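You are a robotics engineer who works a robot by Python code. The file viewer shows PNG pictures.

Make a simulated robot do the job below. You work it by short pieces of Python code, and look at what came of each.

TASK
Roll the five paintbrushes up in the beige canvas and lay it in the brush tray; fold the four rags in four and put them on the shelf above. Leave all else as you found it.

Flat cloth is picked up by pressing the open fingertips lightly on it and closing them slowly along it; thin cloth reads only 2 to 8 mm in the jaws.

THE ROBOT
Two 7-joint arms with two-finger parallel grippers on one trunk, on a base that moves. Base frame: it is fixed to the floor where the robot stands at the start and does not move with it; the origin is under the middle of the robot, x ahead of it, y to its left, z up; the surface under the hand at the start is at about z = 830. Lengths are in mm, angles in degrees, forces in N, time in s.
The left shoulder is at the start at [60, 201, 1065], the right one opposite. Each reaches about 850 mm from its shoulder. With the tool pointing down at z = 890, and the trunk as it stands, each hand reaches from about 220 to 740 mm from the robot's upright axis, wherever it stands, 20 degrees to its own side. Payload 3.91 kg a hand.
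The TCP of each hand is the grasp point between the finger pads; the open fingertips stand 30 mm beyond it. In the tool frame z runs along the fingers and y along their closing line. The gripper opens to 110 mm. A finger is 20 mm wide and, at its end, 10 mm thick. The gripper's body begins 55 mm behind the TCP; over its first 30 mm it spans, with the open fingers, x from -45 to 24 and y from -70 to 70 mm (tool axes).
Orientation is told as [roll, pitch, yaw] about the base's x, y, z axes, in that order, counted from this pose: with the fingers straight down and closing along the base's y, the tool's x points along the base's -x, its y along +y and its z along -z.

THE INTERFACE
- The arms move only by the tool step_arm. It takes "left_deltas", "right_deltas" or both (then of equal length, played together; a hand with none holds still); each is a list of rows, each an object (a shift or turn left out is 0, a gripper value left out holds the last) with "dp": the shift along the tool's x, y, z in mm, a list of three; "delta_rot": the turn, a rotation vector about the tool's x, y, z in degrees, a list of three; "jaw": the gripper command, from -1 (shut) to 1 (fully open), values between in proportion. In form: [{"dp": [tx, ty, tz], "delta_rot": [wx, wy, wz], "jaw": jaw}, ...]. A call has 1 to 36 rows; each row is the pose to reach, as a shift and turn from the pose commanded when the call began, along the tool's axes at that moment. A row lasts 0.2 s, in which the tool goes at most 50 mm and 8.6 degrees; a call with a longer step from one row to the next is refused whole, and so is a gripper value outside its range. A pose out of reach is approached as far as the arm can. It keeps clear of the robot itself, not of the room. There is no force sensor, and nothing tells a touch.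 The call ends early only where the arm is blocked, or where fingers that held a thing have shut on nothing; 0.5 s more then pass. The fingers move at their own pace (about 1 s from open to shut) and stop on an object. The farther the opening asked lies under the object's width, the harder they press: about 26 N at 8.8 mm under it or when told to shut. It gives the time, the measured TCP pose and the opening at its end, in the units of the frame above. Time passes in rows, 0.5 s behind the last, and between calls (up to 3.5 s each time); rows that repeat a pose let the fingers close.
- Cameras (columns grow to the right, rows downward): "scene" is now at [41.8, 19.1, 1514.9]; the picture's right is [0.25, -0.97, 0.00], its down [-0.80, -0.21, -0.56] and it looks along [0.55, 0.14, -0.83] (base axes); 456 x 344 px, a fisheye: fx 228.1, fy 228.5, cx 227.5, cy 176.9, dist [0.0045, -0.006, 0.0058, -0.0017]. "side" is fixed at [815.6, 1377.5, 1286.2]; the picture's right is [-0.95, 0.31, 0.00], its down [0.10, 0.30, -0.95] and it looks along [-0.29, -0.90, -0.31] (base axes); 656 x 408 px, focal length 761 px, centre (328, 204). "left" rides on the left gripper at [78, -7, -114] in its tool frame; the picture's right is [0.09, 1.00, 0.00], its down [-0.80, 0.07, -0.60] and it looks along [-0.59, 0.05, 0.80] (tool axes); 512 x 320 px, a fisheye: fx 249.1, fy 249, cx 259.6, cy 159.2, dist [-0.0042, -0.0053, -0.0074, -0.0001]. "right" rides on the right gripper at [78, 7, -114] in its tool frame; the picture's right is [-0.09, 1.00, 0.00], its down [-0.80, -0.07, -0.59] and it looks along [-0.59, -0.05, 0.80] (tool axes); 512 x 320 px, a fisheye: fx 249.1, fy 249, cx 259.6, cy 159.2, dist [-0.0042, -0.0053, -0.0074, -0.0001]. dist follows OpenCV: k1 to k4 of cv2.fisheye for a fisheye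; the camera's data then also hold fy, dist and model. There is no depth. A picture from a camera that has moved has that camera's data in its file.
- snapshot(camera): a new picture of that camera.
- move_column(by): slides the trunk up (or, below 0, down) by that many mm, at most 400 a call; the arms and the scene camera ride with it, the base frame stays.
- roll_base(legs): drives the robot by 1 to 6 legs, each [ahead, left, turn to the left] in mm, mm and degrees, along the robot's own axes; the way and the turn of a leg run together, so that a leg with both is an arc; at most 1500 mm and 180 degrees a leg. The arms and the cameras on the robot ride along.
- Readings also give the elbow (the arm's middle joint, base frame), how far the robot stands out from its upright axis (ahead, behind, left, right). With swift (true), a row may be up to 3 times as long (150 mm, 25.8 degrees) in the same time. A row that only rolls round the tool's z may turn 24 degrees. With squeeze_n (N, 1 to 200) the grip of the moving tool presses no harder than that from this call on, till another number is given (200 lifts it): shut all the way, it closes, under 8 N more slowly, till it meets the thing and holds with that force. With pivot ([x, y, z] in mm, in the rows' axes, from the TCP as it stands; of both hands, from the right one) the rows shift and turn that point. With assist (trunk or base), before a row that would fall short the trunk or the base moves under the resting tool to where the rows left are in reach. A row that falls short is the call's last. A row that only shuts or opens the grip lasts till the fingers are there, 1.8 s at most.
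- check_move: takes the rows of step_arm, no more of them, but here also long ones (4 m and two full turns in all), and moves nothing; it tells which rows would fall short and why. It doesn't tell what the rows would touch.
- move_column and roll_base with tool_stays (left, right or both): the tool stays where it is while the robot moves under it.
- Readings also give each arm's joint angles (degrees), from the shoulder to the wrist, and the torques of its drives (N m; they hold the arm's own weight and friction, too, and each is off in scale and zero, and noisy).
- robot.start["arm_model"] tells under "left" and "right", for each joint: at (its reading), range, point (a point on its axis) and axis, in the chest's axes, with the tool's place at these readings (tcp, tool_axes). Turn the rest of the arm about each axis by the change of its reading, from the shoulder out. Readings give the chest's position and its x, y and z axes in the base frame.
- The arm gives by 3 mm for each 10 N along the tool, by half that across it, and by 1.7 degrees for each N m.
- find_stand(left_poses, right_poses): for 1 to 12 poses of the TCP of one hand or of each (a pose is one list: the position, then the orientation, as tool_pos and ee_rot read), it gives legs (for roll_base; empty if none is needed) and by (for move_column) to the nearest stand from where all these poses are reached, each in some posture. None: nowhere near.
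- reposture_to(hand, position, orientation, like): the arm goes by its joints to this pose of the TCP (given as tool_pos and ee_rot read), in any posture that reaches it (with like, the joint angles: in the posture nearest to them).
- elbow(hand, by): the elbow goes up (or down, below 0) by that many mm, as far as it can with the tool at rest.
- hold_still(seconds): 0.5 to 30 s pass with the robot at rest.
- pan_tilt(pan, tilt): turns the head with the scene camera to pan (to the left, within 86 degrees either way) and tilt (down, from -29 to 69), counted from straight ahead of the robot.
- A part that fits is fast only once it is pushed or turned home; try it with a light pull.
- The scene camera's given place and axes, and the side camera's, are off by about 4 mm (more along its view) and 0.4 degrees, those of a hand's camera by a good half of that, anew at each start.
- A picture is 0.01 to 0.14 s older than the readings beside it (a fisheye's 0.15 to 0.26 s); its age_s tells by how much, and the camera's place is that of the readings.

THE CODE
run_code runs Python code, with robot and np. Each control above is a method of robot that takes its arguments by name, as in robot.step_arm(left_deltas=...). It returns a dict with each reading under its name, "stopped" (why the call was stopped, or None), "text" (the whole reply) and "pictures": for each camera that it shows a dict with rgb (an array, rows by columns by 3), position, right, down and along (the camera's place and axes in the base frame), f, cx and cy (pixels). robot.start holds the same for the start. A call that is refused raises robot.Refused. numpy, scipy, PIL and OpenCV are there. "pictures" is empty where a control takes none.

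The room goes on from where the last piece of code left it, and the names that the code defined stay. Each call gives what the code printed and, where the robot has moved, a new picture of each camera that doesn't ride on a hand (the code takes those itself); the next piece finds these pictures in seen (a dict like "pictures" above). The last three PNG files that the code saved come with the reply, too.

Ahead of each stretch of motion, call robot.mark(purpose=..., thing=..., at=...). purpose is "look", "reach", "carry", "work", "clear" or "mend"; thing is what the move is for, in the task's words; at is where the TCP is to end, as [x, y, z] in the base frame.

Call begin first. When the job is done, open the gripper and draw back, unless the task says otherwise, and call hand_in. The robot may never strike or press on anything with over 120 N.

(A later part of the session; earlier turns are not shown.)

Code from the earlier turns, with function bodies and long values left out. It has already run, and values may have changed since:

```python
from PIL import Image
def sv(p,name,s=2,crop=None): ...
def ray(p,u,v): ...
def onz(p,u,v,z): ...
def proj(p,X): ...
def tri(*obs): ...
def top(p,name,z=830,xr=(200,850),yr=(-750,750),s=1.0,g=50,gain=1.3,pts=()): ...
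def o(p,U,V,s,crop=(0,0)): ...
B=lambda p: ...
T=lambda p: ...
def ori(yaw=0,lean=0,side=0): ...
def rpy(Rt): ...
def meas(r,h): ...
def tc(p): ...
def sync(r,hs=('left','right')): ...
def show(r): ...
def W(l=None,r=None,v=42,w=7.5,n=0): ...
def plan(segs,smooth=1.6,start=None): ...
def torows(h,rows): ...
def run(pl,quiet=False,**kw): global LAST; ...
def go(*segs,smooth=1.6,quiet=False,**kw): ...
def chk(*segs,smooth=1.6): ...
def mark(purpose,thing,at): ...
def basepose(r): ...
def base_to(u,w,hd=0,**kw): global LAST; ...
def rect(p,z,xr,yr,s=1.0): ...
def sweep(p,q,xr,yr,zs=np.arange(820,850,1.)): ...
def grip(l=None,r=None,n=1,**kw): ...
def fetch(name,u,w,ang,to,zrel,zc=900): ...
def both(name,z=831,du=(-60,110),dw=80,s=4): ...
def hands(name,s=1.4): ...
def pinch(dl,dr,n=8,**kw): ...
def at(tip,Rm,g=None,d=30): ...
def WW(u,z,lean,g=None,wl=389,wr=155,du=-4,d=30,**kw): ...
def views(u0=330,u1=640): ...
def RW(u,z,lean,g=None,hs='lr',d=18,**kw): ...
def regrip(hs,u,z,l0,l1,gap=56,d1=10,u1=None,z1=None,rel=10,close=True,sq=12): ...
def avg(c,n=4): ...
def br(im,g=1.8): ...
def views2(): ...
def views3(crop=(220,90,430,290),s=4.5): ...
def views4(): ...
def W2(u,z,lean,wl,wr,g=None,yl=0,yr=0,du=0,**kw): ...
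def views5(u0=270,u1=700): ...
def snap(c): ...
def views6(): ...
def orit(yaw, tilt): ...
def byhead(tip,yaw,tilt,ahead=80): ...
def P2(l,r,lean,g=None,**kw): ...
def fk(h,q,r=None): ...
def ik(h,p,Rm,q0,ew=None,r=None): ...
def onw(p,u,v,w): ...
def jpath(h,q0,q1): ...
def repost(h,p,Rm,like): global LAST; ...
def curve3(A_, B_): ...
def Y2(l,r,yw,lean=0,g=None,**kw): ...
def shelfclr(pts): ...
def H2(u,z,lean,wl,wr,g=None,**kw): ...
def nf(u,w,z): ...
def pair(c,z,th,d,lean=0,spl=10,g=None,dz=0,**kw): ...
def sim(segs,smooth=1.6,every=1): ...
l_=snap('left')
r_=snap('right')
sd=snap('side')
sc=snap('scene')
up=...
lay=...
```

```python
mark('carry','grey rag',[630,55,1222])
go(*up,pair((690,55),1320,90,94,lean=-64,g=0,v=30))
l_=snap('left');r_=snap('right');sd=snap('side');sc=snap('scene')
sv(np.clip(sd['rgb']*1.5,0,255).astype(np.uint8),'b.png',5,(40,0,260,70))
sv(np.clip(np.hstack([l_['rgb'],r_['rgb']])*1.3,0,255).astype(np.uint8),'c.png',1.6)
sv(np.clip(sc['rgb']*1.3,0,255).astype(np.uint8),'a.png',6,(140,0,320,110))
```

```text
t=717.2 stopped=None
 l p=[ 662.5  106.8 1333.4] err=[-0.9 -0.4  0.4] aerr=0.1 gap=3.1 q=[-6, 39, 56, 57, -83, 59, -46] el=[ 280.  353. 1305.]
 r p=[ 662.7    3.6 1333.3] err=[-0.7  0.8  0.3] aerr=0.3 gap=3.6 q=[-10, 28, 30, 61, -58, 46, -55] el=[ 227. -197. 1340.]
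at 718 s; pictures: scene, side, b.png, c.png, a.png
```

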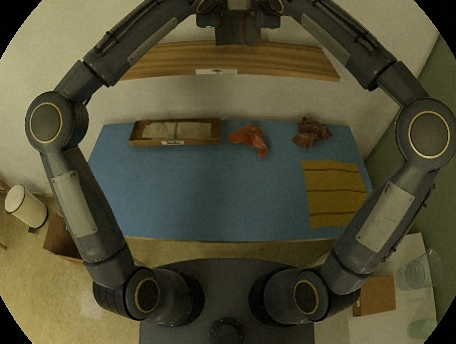

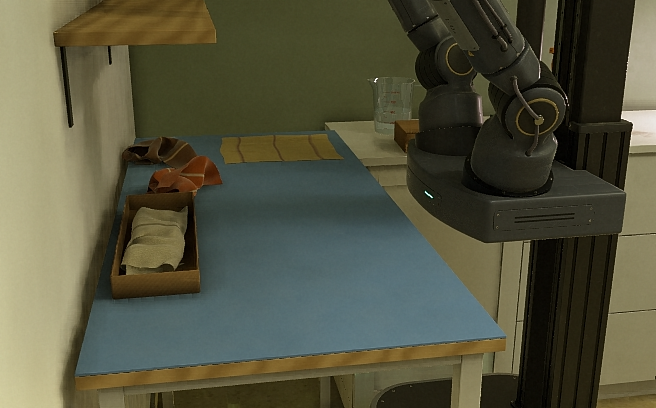

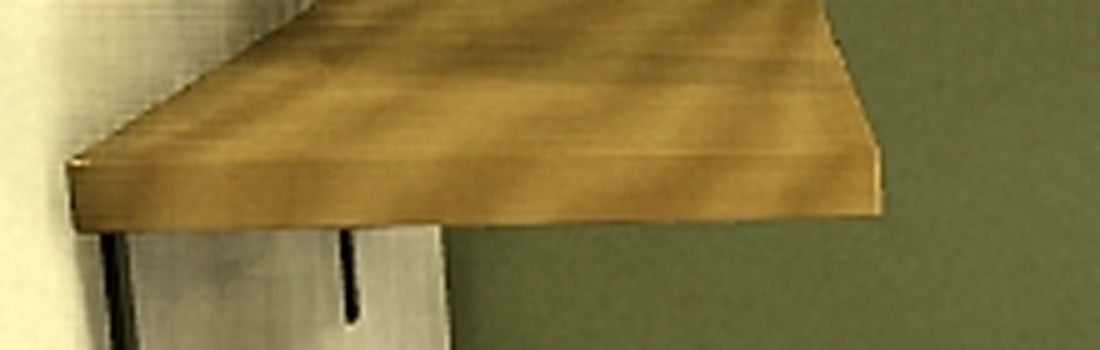

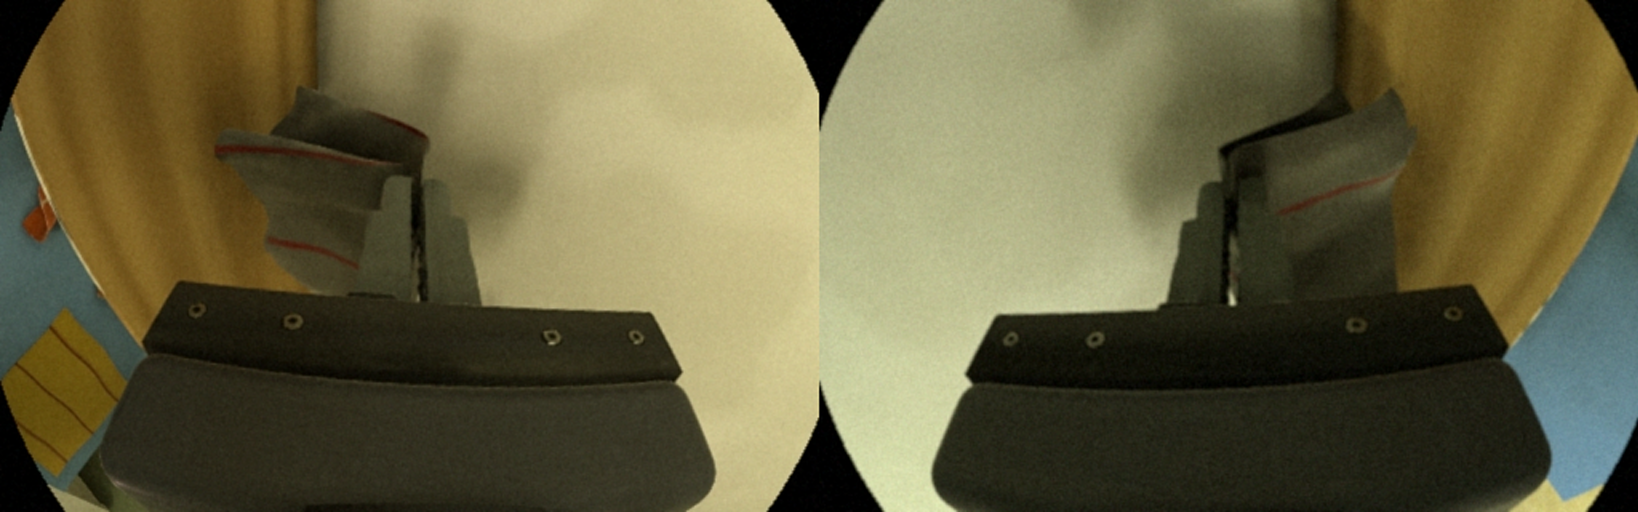

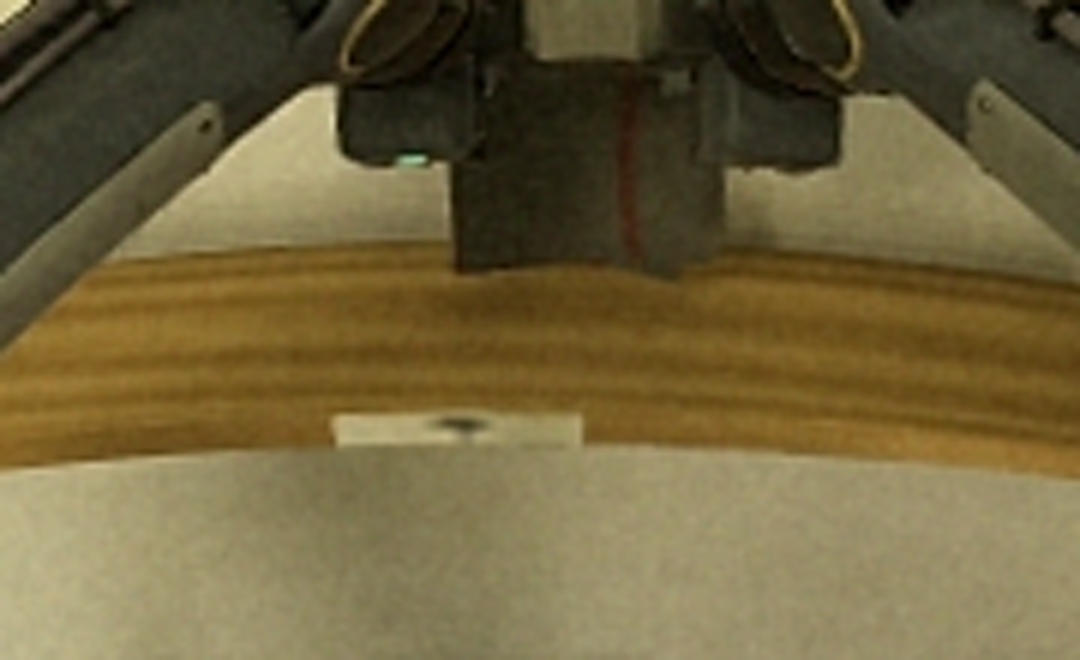

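```python
print('near L',tri(o(l_,218,150,1.6),o(sc,458,272,6,(140,0))))
for U,V in[(218,150),(225,130),(300,88),(428,138),(268,245)]: print((U,V),onw(*o(l_,U,V,1.6),120).round(),onw(*o(l_,U,V,1.6),110).round())
for U,V in[(1393,88),(1417,130),(1335,90),(1222,150)]: print((U,V),onw(*o(r_,U-819,V,1.6),-12).round(),onw(*o(r_,U-819,V,1.6),-2).round())
print('near R',tri(o(r_,1393-819,88,1.6),o(sc,722,240,6,(140,0))),tri(o(r_,1417-819,130,1.6),o(sc,678,282,6,(140,0))))
print('wall line',[onz(*o(l_,318,V,1.6),1192).round() for V in (10,60)],[onz(*o(r_,1335-819,V,1.6),1192).round() for V in (10,60)])
sv(np.clip(np.hstack([l_['rgb'][30:200,110:300],r_['rgb'][30:200,220:410]])*2.2,0,255).astype(np.uint8),'c.png',4.4)
```

```text
near L (array([ 663.9,  110.8, 1227.6]), [[-2.3, -1.6], [0.5, -0.6]])
(218, 150) [ 654.  120. 1245.] [ 664.  110. 1230.]
(225, 130) [ 667.  120. 1234.] [ 679.  110. 1218.]
(300, 88) [ 719.  120. 1235.] [ 738.  110. 1218.]
(428, 138) [ 707.  120. 1315.] [ 723.  110. 1308.]
(268, 245) [ 625.  120. 1302.] [ 631.  110. 1294.]
(1393, 88) [ 708.  -12. 1214.] [ 725.   -2. 1195.]
(1417, 130) [ 668.  -12. 1240.] [ 680.   -2. 1223.]
(1335, 90) [ 719.  -12. 1246.] [ 738.   -2. 1230.]
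(1222, 150) [ 696.  -12. 1320.] [ 711.   -2. 1314.]
near R (array([ 699.1,  -15.8, 1227.8]), [[-3.1, 2.2], [0.7, 0.8]]) (array([ 691. ,    7.1, 1209.2]), [[-0.2, 0.2], [0.1, 0.1]])
wall line [array([ 787.,  146., 1192.]), array([ 787.,  109., 1192.])] [array([ 785.,  -38., 1192.]), array([ 784.,   -0., 1192.])]
at 718 s; pictures: c.png
```

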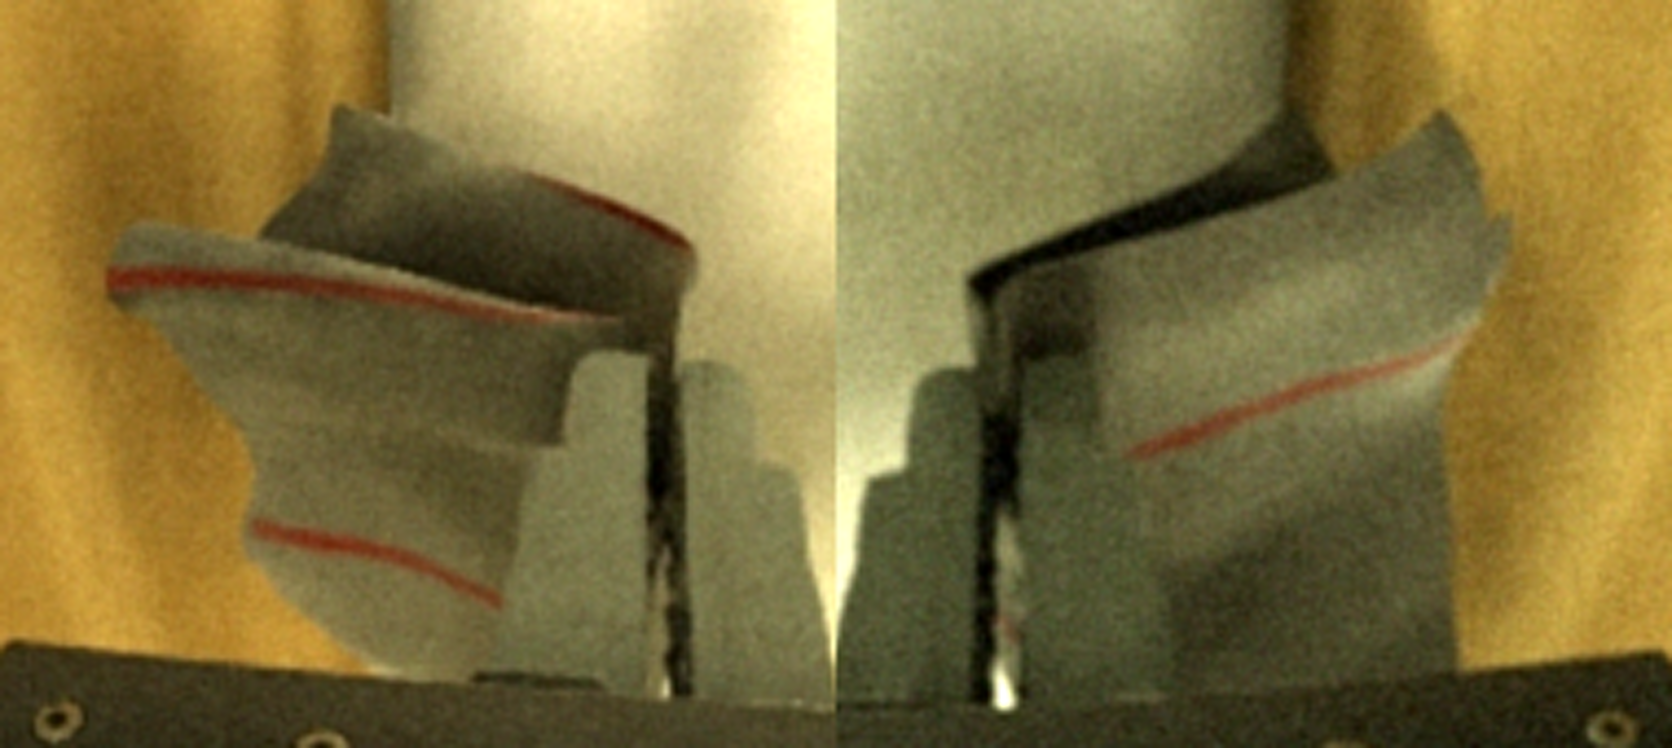

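```python
def bodyclr(segs):
    pl=plan(segs);m=1e9
    for h in pl:
        for p,Rm,g in pl[h]:
            pts=[p+Rm@np.array([x,y,z]) for x in(-45,24) for y in np.linspace(-70,70,15) for z in(-55,-70,-85,-115)]
            pts=np.array(pts);d=np.stack([np.maximum(592-pts[:,0],0),np.maximum(np.maximum(1175-pts[:,2],pts[:,2]-1192),0)],1)
            m=min(m,np.linalg.norm(d,axis=1).min())
    return m
s=[pair((752,55),1304,90,94,lean=-78,g=0,v=22)]
lay=[pair((748,55),1284,90,94,lean=-78,g=0,v=14),pair((715,55),1275,90,94,lean=-74,g=0,v=14),pair((675,55),1245,90,94,lean=-64,g=0,v=16),pair((648,55),1204,90,94,lean=-52,g=0,v=14)]
print(bodyclr(s+lay));chk(*s,*lay)
go(*s)
l_=snap('left');r_=snap('right');sc=snap('scene')
sv(np.clip(np.hstack([l_['rgb'][30:200,110:300],r_['rgb'][30:200,220:410]])*2.2,0,255).astype(np.uint8),'c.png',4.4)
sv(np.clip(sc['rgb']*1.6,0,255).astype(np.uint8),'a.png',8,(180,0,300,85))
```

```text
29.170200761880505
15 rows: every row is in reach
t=720.4 stopped=None
 l p=[ 722.9  107.2 1310.3] err=[-0.2 -0.   0.2] aerr=0.2 gap=3.1 q=[-3, 44, 50, 60, -101, 42, -33] el=[ 303.  354. 1285.]
 r p=[ 722.5    3.1 1311.2] err=[-0.6  0.3  1.1] aerr=0.1 gap=3.6 q=[-10, 33, 22, 64, -78, 26, -38] el=[ 252. -187. 1328.]
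at 721 s; pictures: scene, side, c.png, a.png
```

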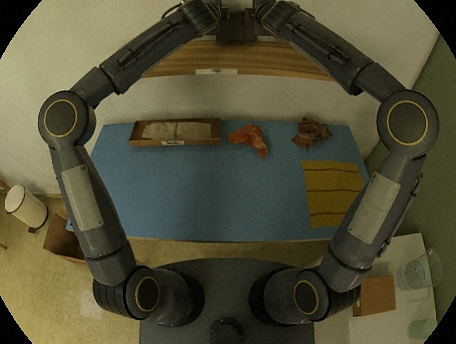

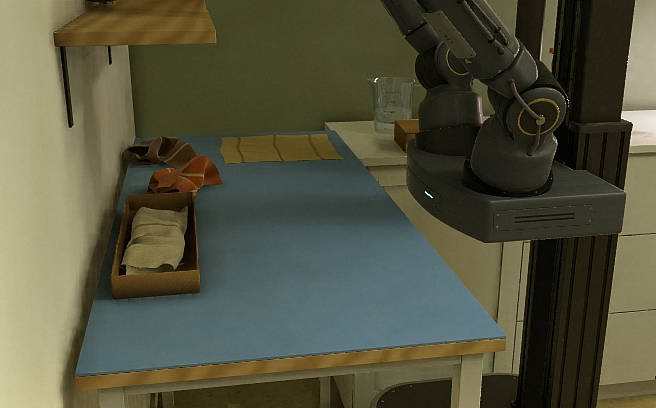

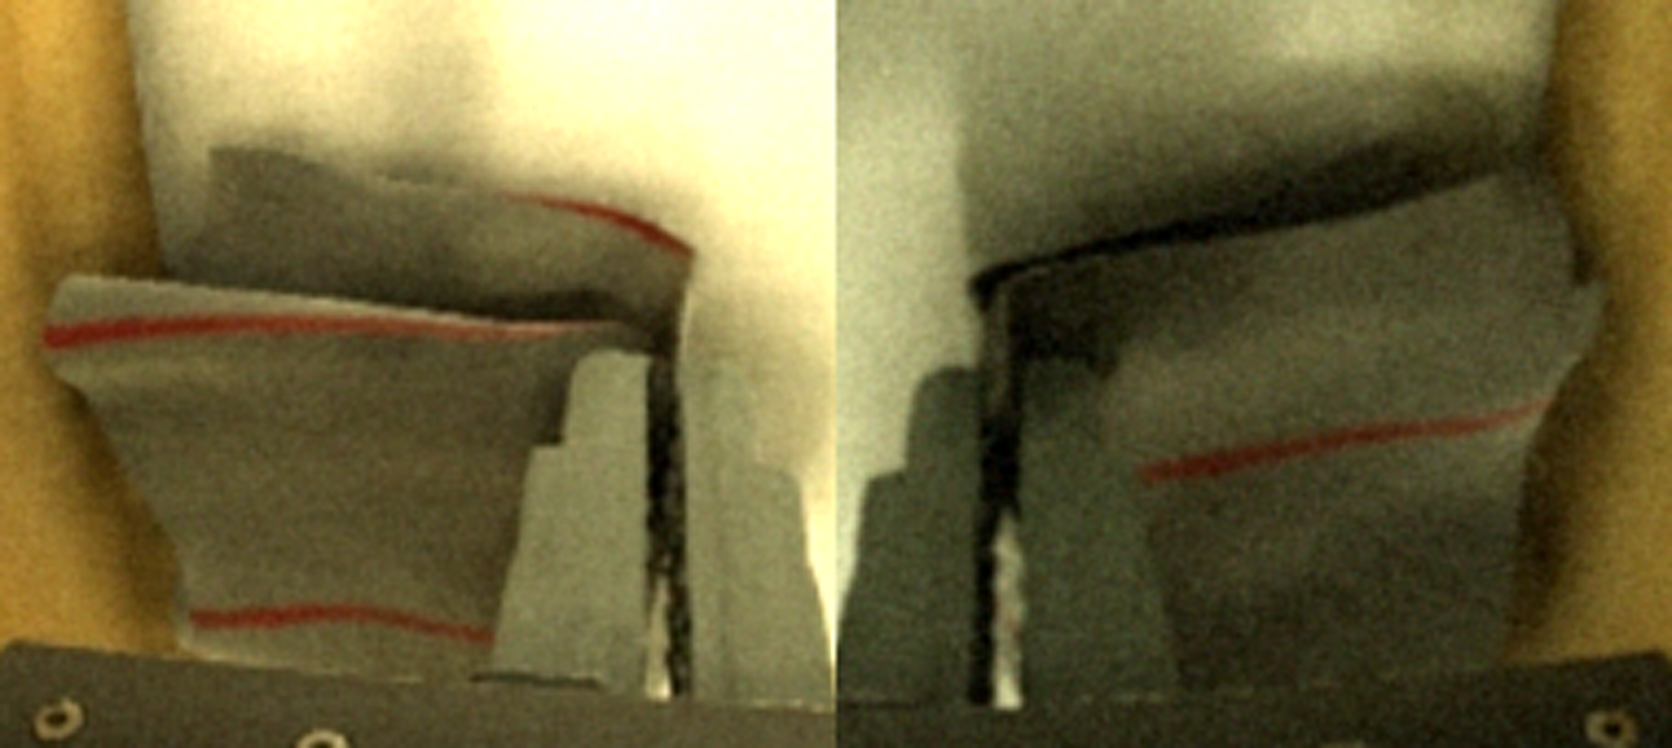

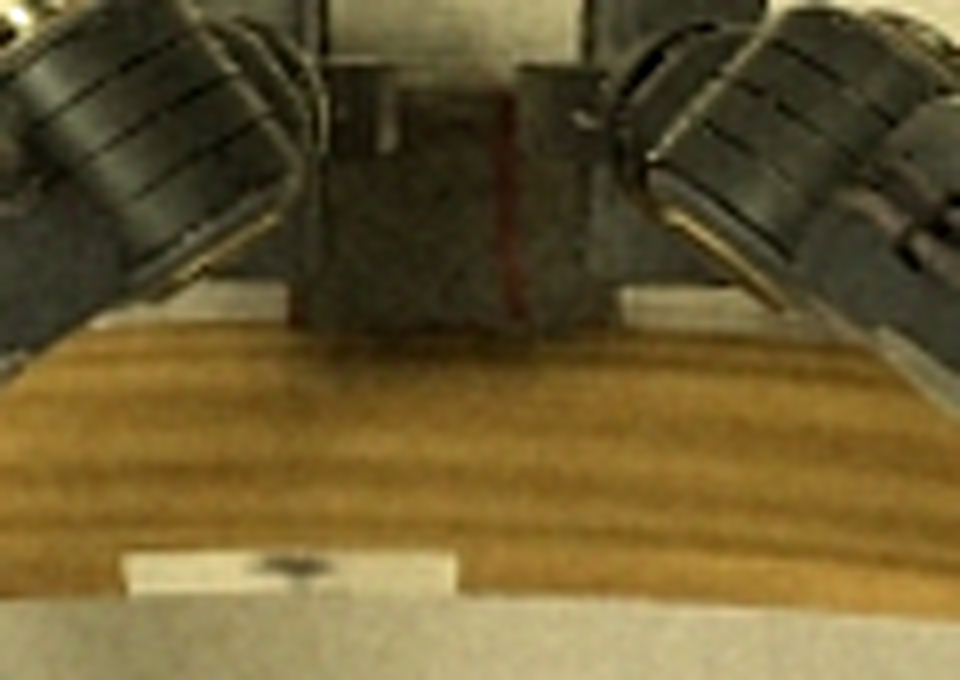

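```python
print(onw(*o(l_,45,335,4.4,(110,30)),111).round(),onw(*o(r_,1605-836,285,4.4,(220,30)),7).round())
lay=[pair((746,55),1286,90,94,lean=-78,g=0,v=14),pair((715,55),1278,90,94,lean=-74,g=0,v=14),pair((680,55),1250,90,94,lean=-64,g=0,v=16),pair((655,55),1207,90,94,lean=-54,g=0,v=14)]
print(bodyclr(lay))
go(*lay,smooth=1.2)
l_=snap('left');r_=snap('right');sc=snap('scene');sd=snap('side')
sv(np.clip(np.hstack([l_['rgb'][0:210,110:400],r_['rgb'][0:210,110:400]])*1.8,0,255).astype(np.uint8),'c.png',2.9)
sv(np.clip(sc['rgb']*1.6,0,255).astype(np.uint8),'a.png',8,(180,10,300,95))
sv(np.clip(sd['rgb']*1.5,0,255).astype(np.uint8),'b.png',5,(40,0,260,70))
```

```text
[ 731.  111. 1209.] [ 757.    7. 1192.]
31.76480774390504
t=723.7 stopped=None
 l p=[ 630.1  107.2 1224.7] err=[-1.  -0.   0.3] aerr=0.3 gap=3.1 q=[3, 36, 56, 76, -80, 56, -35] el=[ 270.  385. 1302.]
 r p=[ 630.4    2.5 1224.9] err=[-0.7 -0.2  0.5] aerr=0.2 gap=3.6 q=[-6, 24, 28, 80, -57, 41, -46] el=[ 209. -213. 1344.]
at 724 s; pictures: scene, side, c.png, a.png, b.png
```

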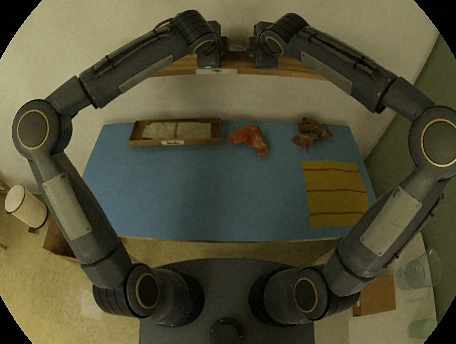

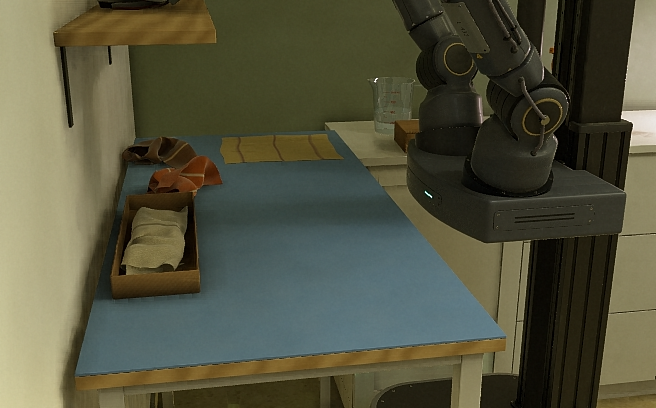

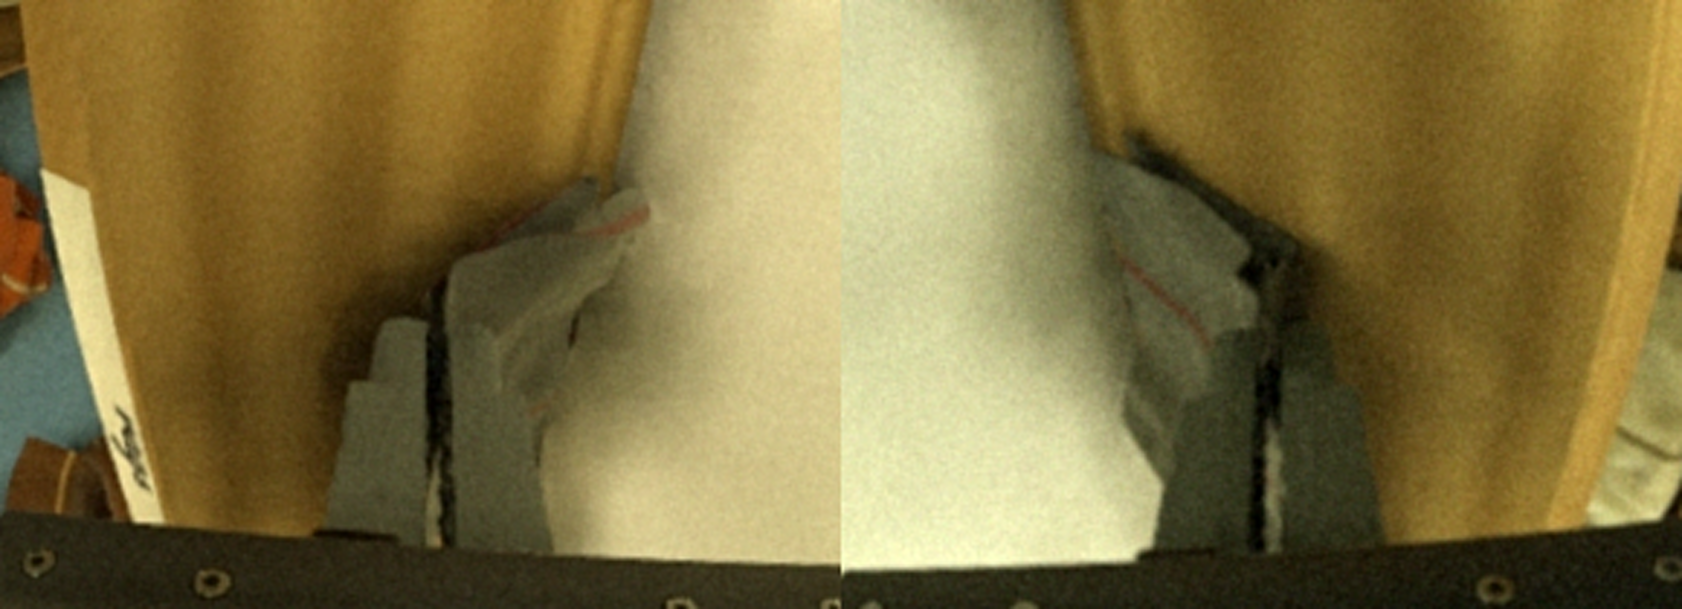

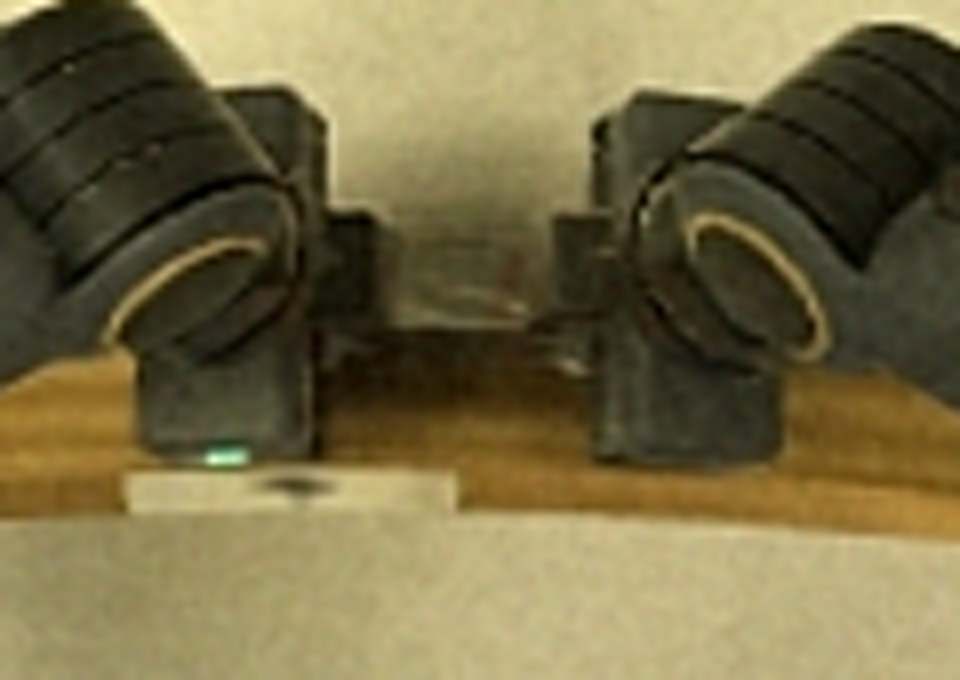

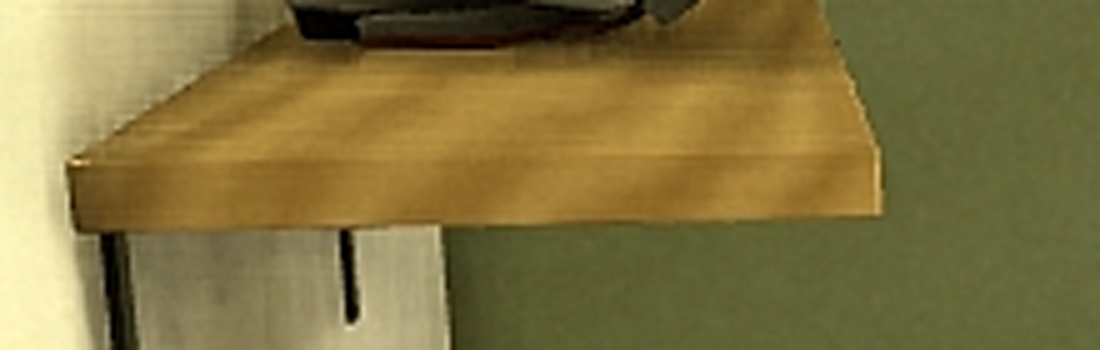

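```python
mark('clear','grey rag',[510,55,1270])
go(pair((654,55),1209,90,94,lean=-54,g=16,n=3),pair((617,55),1226,90,96,lean=-54,g=20,v=14),pair((540,55),1250,90,130,lean=-48,g=36,v=35),smooth=1.2)
l_=snap('left');r_=snap('right');sc=snap('scene');sd=snap('side')
sv(np.clip(np.hstack([l_['rgb'][0:210,110:400],r_['rgb'][0:210,110:400]])*1.8,0,255).astype(np.uint8),'c.png',2.9)
a_=top(l_,None,1196,(570,800),(-60,170),3.2,20,gain=1.8);b_=top(r_,None,1196,(570,800),(-60,170),3.2,20,gain=1.8)
Image.fromarray(np.hstack([a_,b_])).save('a.png')
sv(np.clip(sd['rgb']*1.5,0,255).astype(np.uint8),'b.png',5,(40,0,260,70))
```

```text
t=727.0 stopped=None
 l p=[ 517.4  126.1 1270.3] err=[-0.7  0.9  0.5] aerr=0.1 gap=36.1 q=[10, 20, 65, 86, -63, 65, -36] el=[ 187.  410. 1341.]
 r p=[ 516.6  -15.5 1270.9] err=[-1.4 -0.2  1.1] aerr=0.3 gap=36.9 q=[-4, 7, 32, 88, -41, 52, -52] el=[ 113. -233. 1367.]
at 727 s; pictures: scene, side, c.png, a.png, b.png
```

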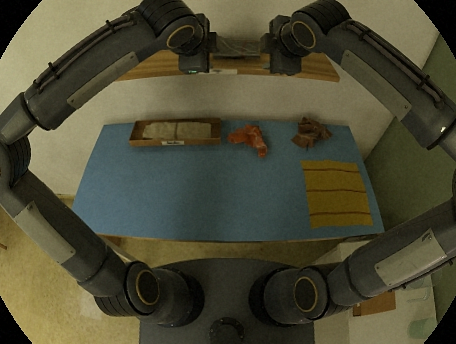

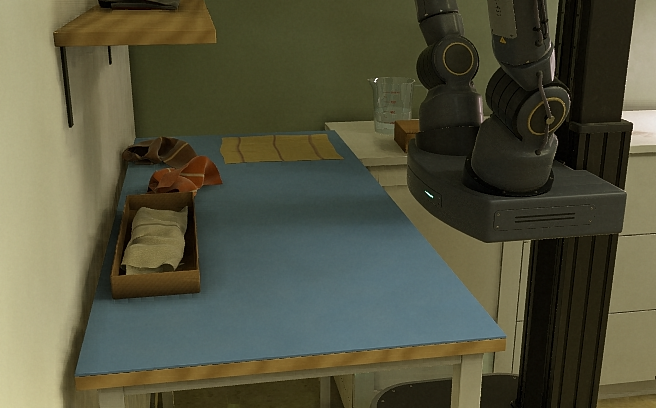

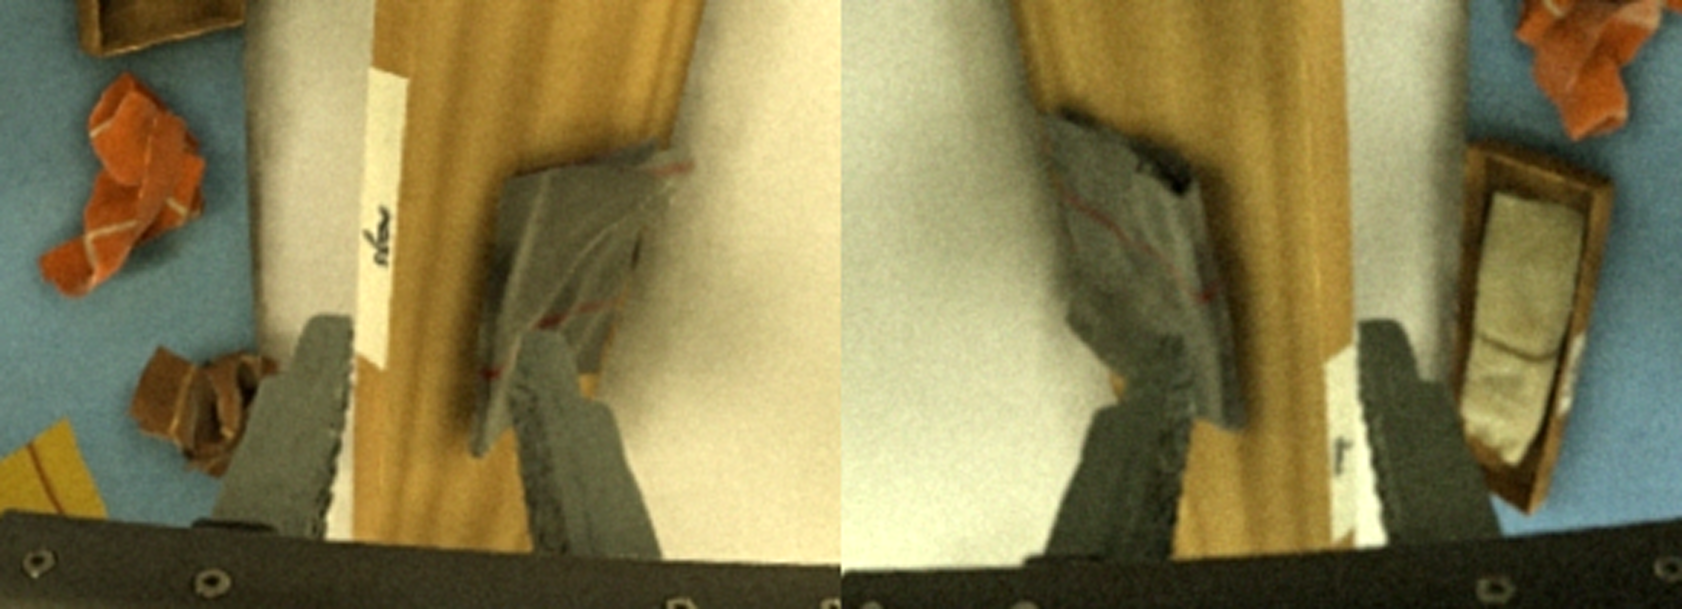

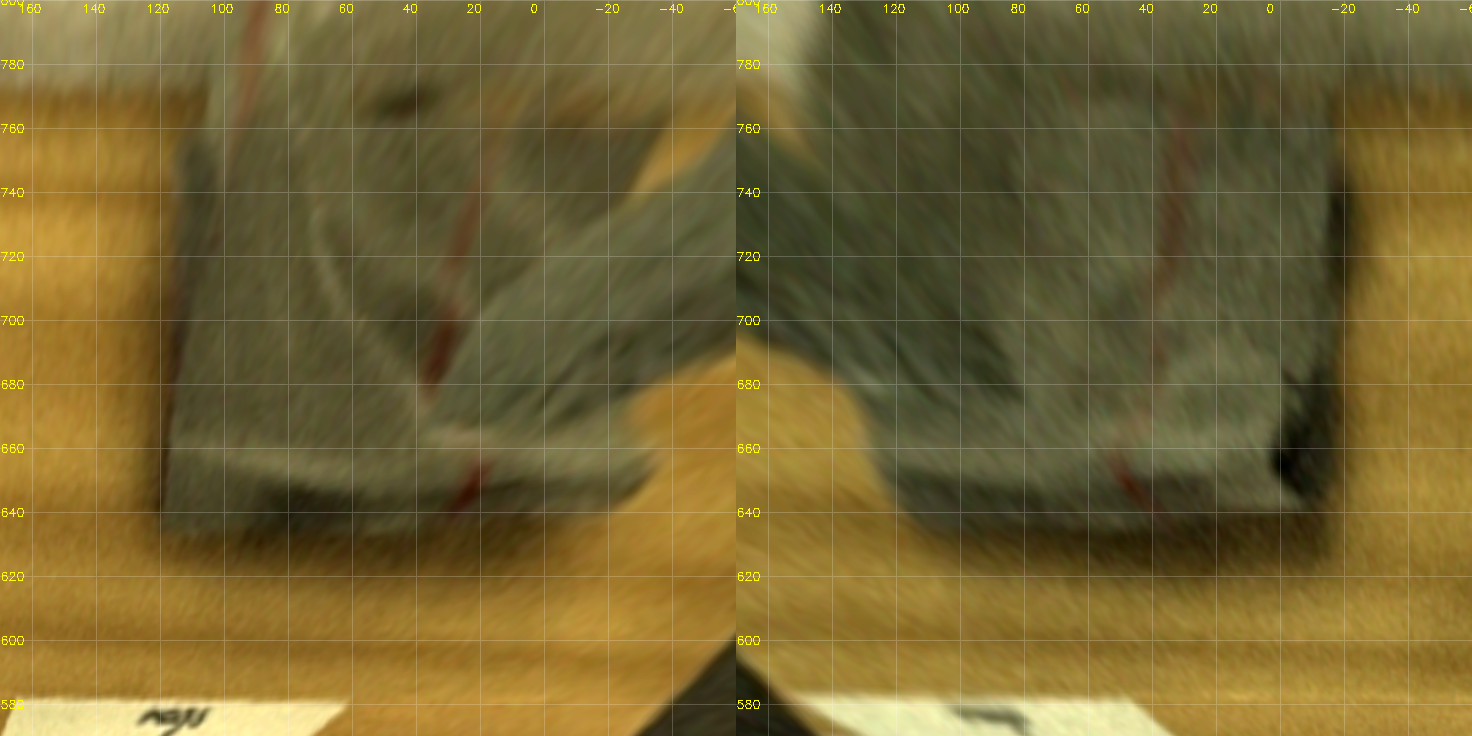

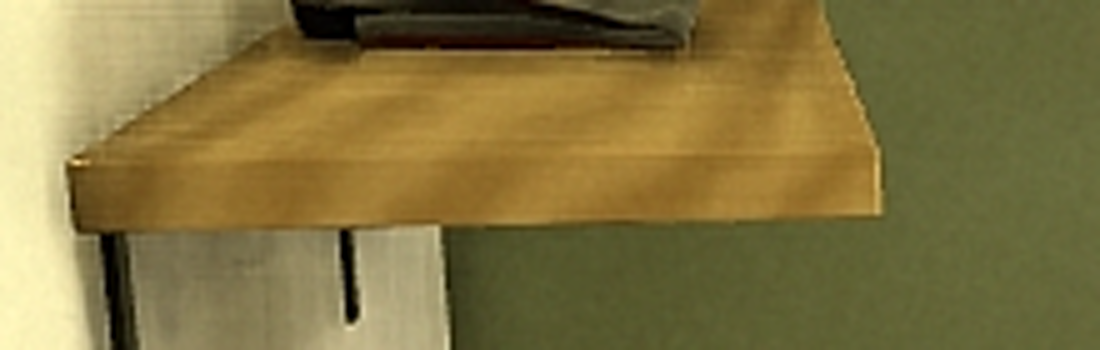

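```python
ls=np.mean([snap('left')['rgb'].astype(float) for i in range(4)],0);rs=np.mean([snap('right')['rgb'].astype(float) for i in range(4)],0);ss=np.mean([snap('scene')['rgb'].astype(float) for i in range(4)],0)
sv(np.clip(np.hstack([ls[25:170,255:365],rs[25:170,160:270]])*2.2,0,255).astype(np.uint8),'c.png',7)
sv(np.clip(ss*1.8,0,255).astype(np.uint8),'a.png',14,(205,25,275,75))
for w_ in(115,108,100):print(onw(*o(l_,692,168,2.9,(110,0)),w_).round(),onw(*o(l_,660,146,2.9,(110,0)),w_).round(),onw(*o(r_,1068-841,322,2.9,(110,0)),w_).round())
```

```text
[ 734.  115. 1225.] [ 744.  115. 1203.] [ 785.  115. 1207.]
[ 753.  108. 1218.] [ 764.  108. 1195.] [ 774.  108. 1211.]
[ 775.  100. 1210.] [ 786.  100. 1186.] [ 762.  100. 1215.]
at 727 s; pictures: c.png, a.png
```

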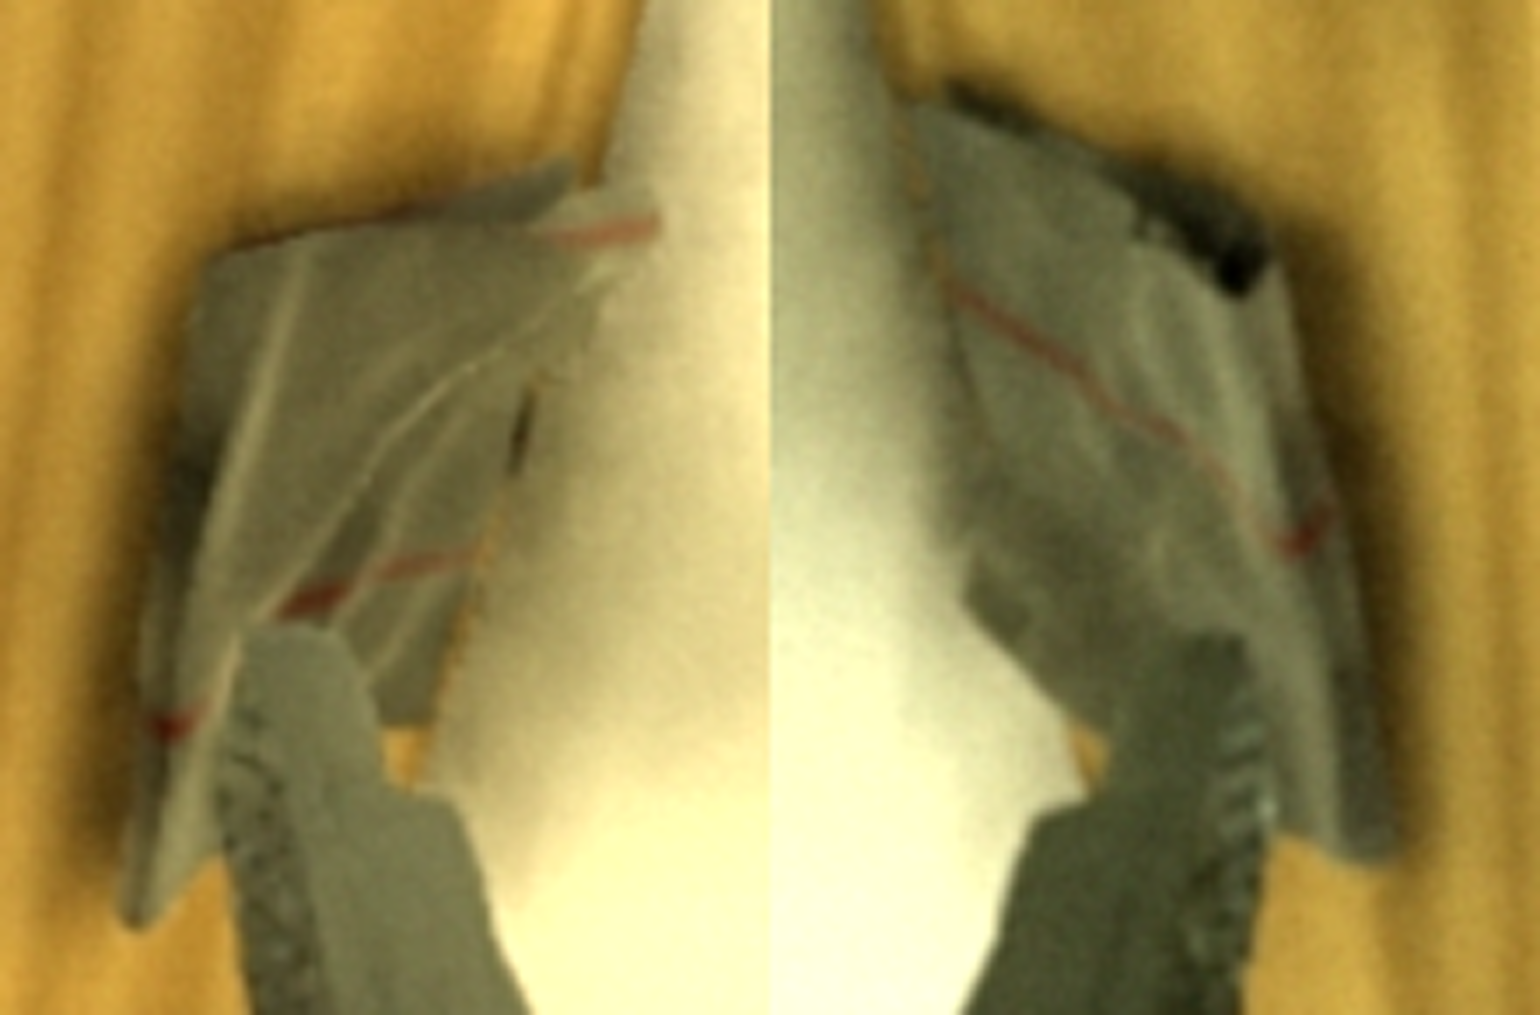

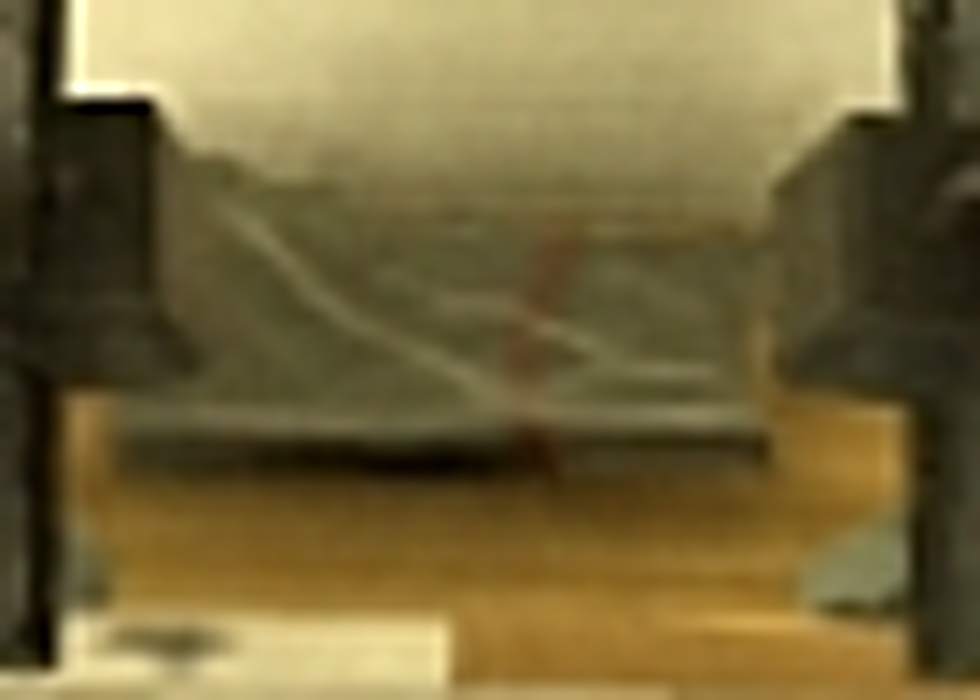

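```python
sc=snap('scene');sc['rgb']=np.mean([snap('scene')['rgb'].astype(float) for i in range(4)],0).astype(np.uint8)
top(sc,'a.png',831,(240,800),(-520,130),1.9,50,gain=1.7)
s=[H2(450,1150,-20,40,-130,g=48),H2(425,980,0,-140,-330,g=48),H2(423,855,0,-226,-414,g=48,v=35)]
chk(*s);sim(s,every=3)
```

```text
17 rows: every row is in reach
 0 | l tcp[512, 119, 1263] q=[8, 22, 64, 85, -63, 68, -35] e=0 el=[195, 404, 1340] sh=311 | r tcp[512, -24, 1263] q=[-3, 7, 32, 89, -40, 54, -54] e=0 el=[113, -234, 1366] sh=310
 3 | l tcp[459, 61, 1201] q=[-9, 32, 59, 81, -59, 87, -25] e=0 el=[249, 353, 1329] sh=297 | r tcp[459, -102, 1201] q=[3, 2, 27, 94, -28, 68, -65] e=0 el=[82, -238, 1367] sh=297
 6 | l tcp[435, -14, 1127] q=[-20, 46, 54, 76, -56, 91, -17] e=0 el=[301, 285, 1298] sh=248 | r tcp[435, -190, 1127] q=[12, 2, 18, 99, -23, 69, -80] e=0 el=[80, -239, 1367] sh=248
 9 | l tcp[429, -96, 1051] q=[-28, 62, 51, 65, -56, 90, -14] e=0 el=[336, 206, 1246] sh=193 | r tcp[429, -282, 1051] q=[23, 9, 11, 98, -22, 66, -95] e=0 el=[118, -255, 1357] sh=193
12 | l tcp[424, -167, 971] q=[-34, 77, 49, 52, -57, 88, -15] e=0 el=[342, 134, 1188] sh=170 | r tcp[424, -356, 971] q=[32, 19, 7, 94, -23, 60, -105] e=0 el=[163, -285, 1331] sh=170
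15 | l tcp[423, -220, 893] q=[-41, 89, 46, 38, -59, 84, -18] e=0 el=[326, 75, 1129] sh=187 | r tcp[423, -408, 893] q=[39, 29, 5, 91, -24, 51, -111] e=0 el=[197, -320, 1294] sh=187
at 727 s; pictures: scene, side, a.png
```

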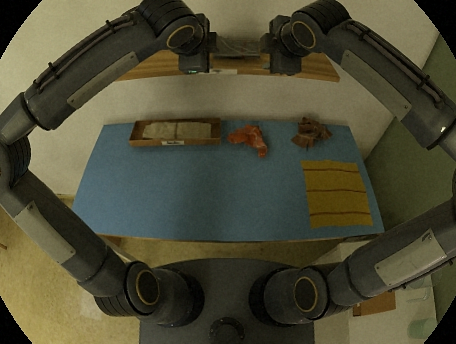

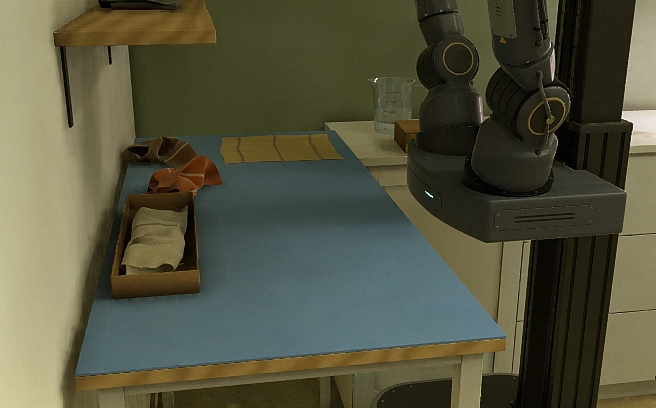

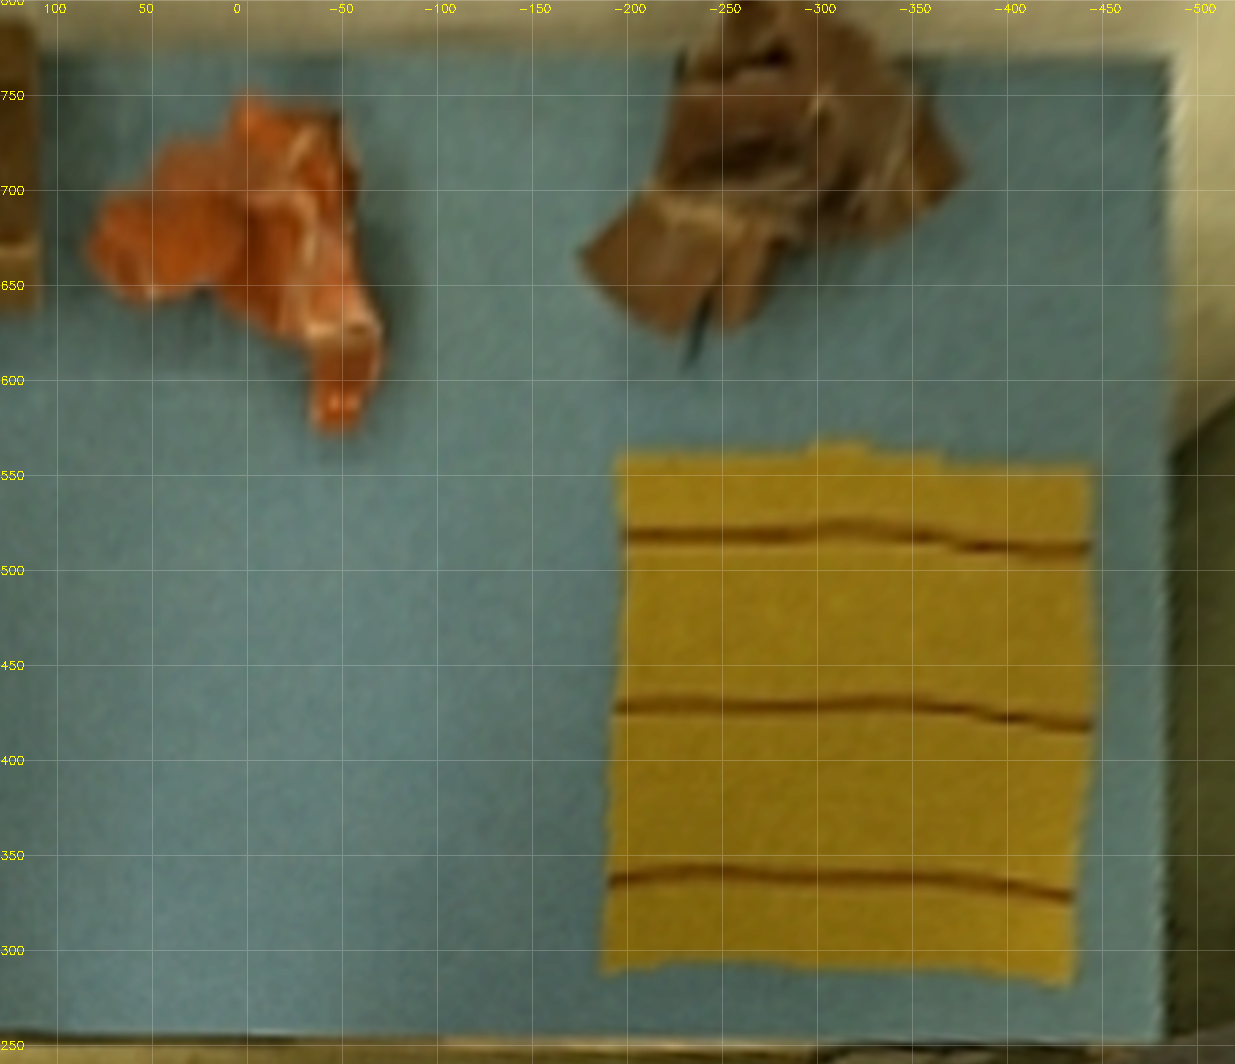

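```python
mark('reach','yellow rag',[420,-322,859])
s=[H2(450,1150,-20,40,-130,g=46),H2(425,980,0,-140,-330,g=46),W(l=at([424,-227,852],ori(-90),46),r=at([416,-418,852],ori(90),46),v=35)]
go(*s)
both('c.png',831,(-150,150),60,3.2)
```

```text
t=731.5 stopped=None
 l p=[ 422.8 -227.5  882.6] err=[-1.2 -0.5  0.6] aerr=0.2 gap=47.1 q=[-42, 90, 45, 36, -58, 83, -18] el=[ 322.   69. 1125.]
 r p=[ 415.2 -418.   882.6] err=[-0.8 -0.   0.6] aerr=0.1 gap=47.1 q=[41, 29, 4, 92, -24, 50, -113] el=[ 195. -323. 1292.]
at 732 s; pictures: scene, side, c.png
```

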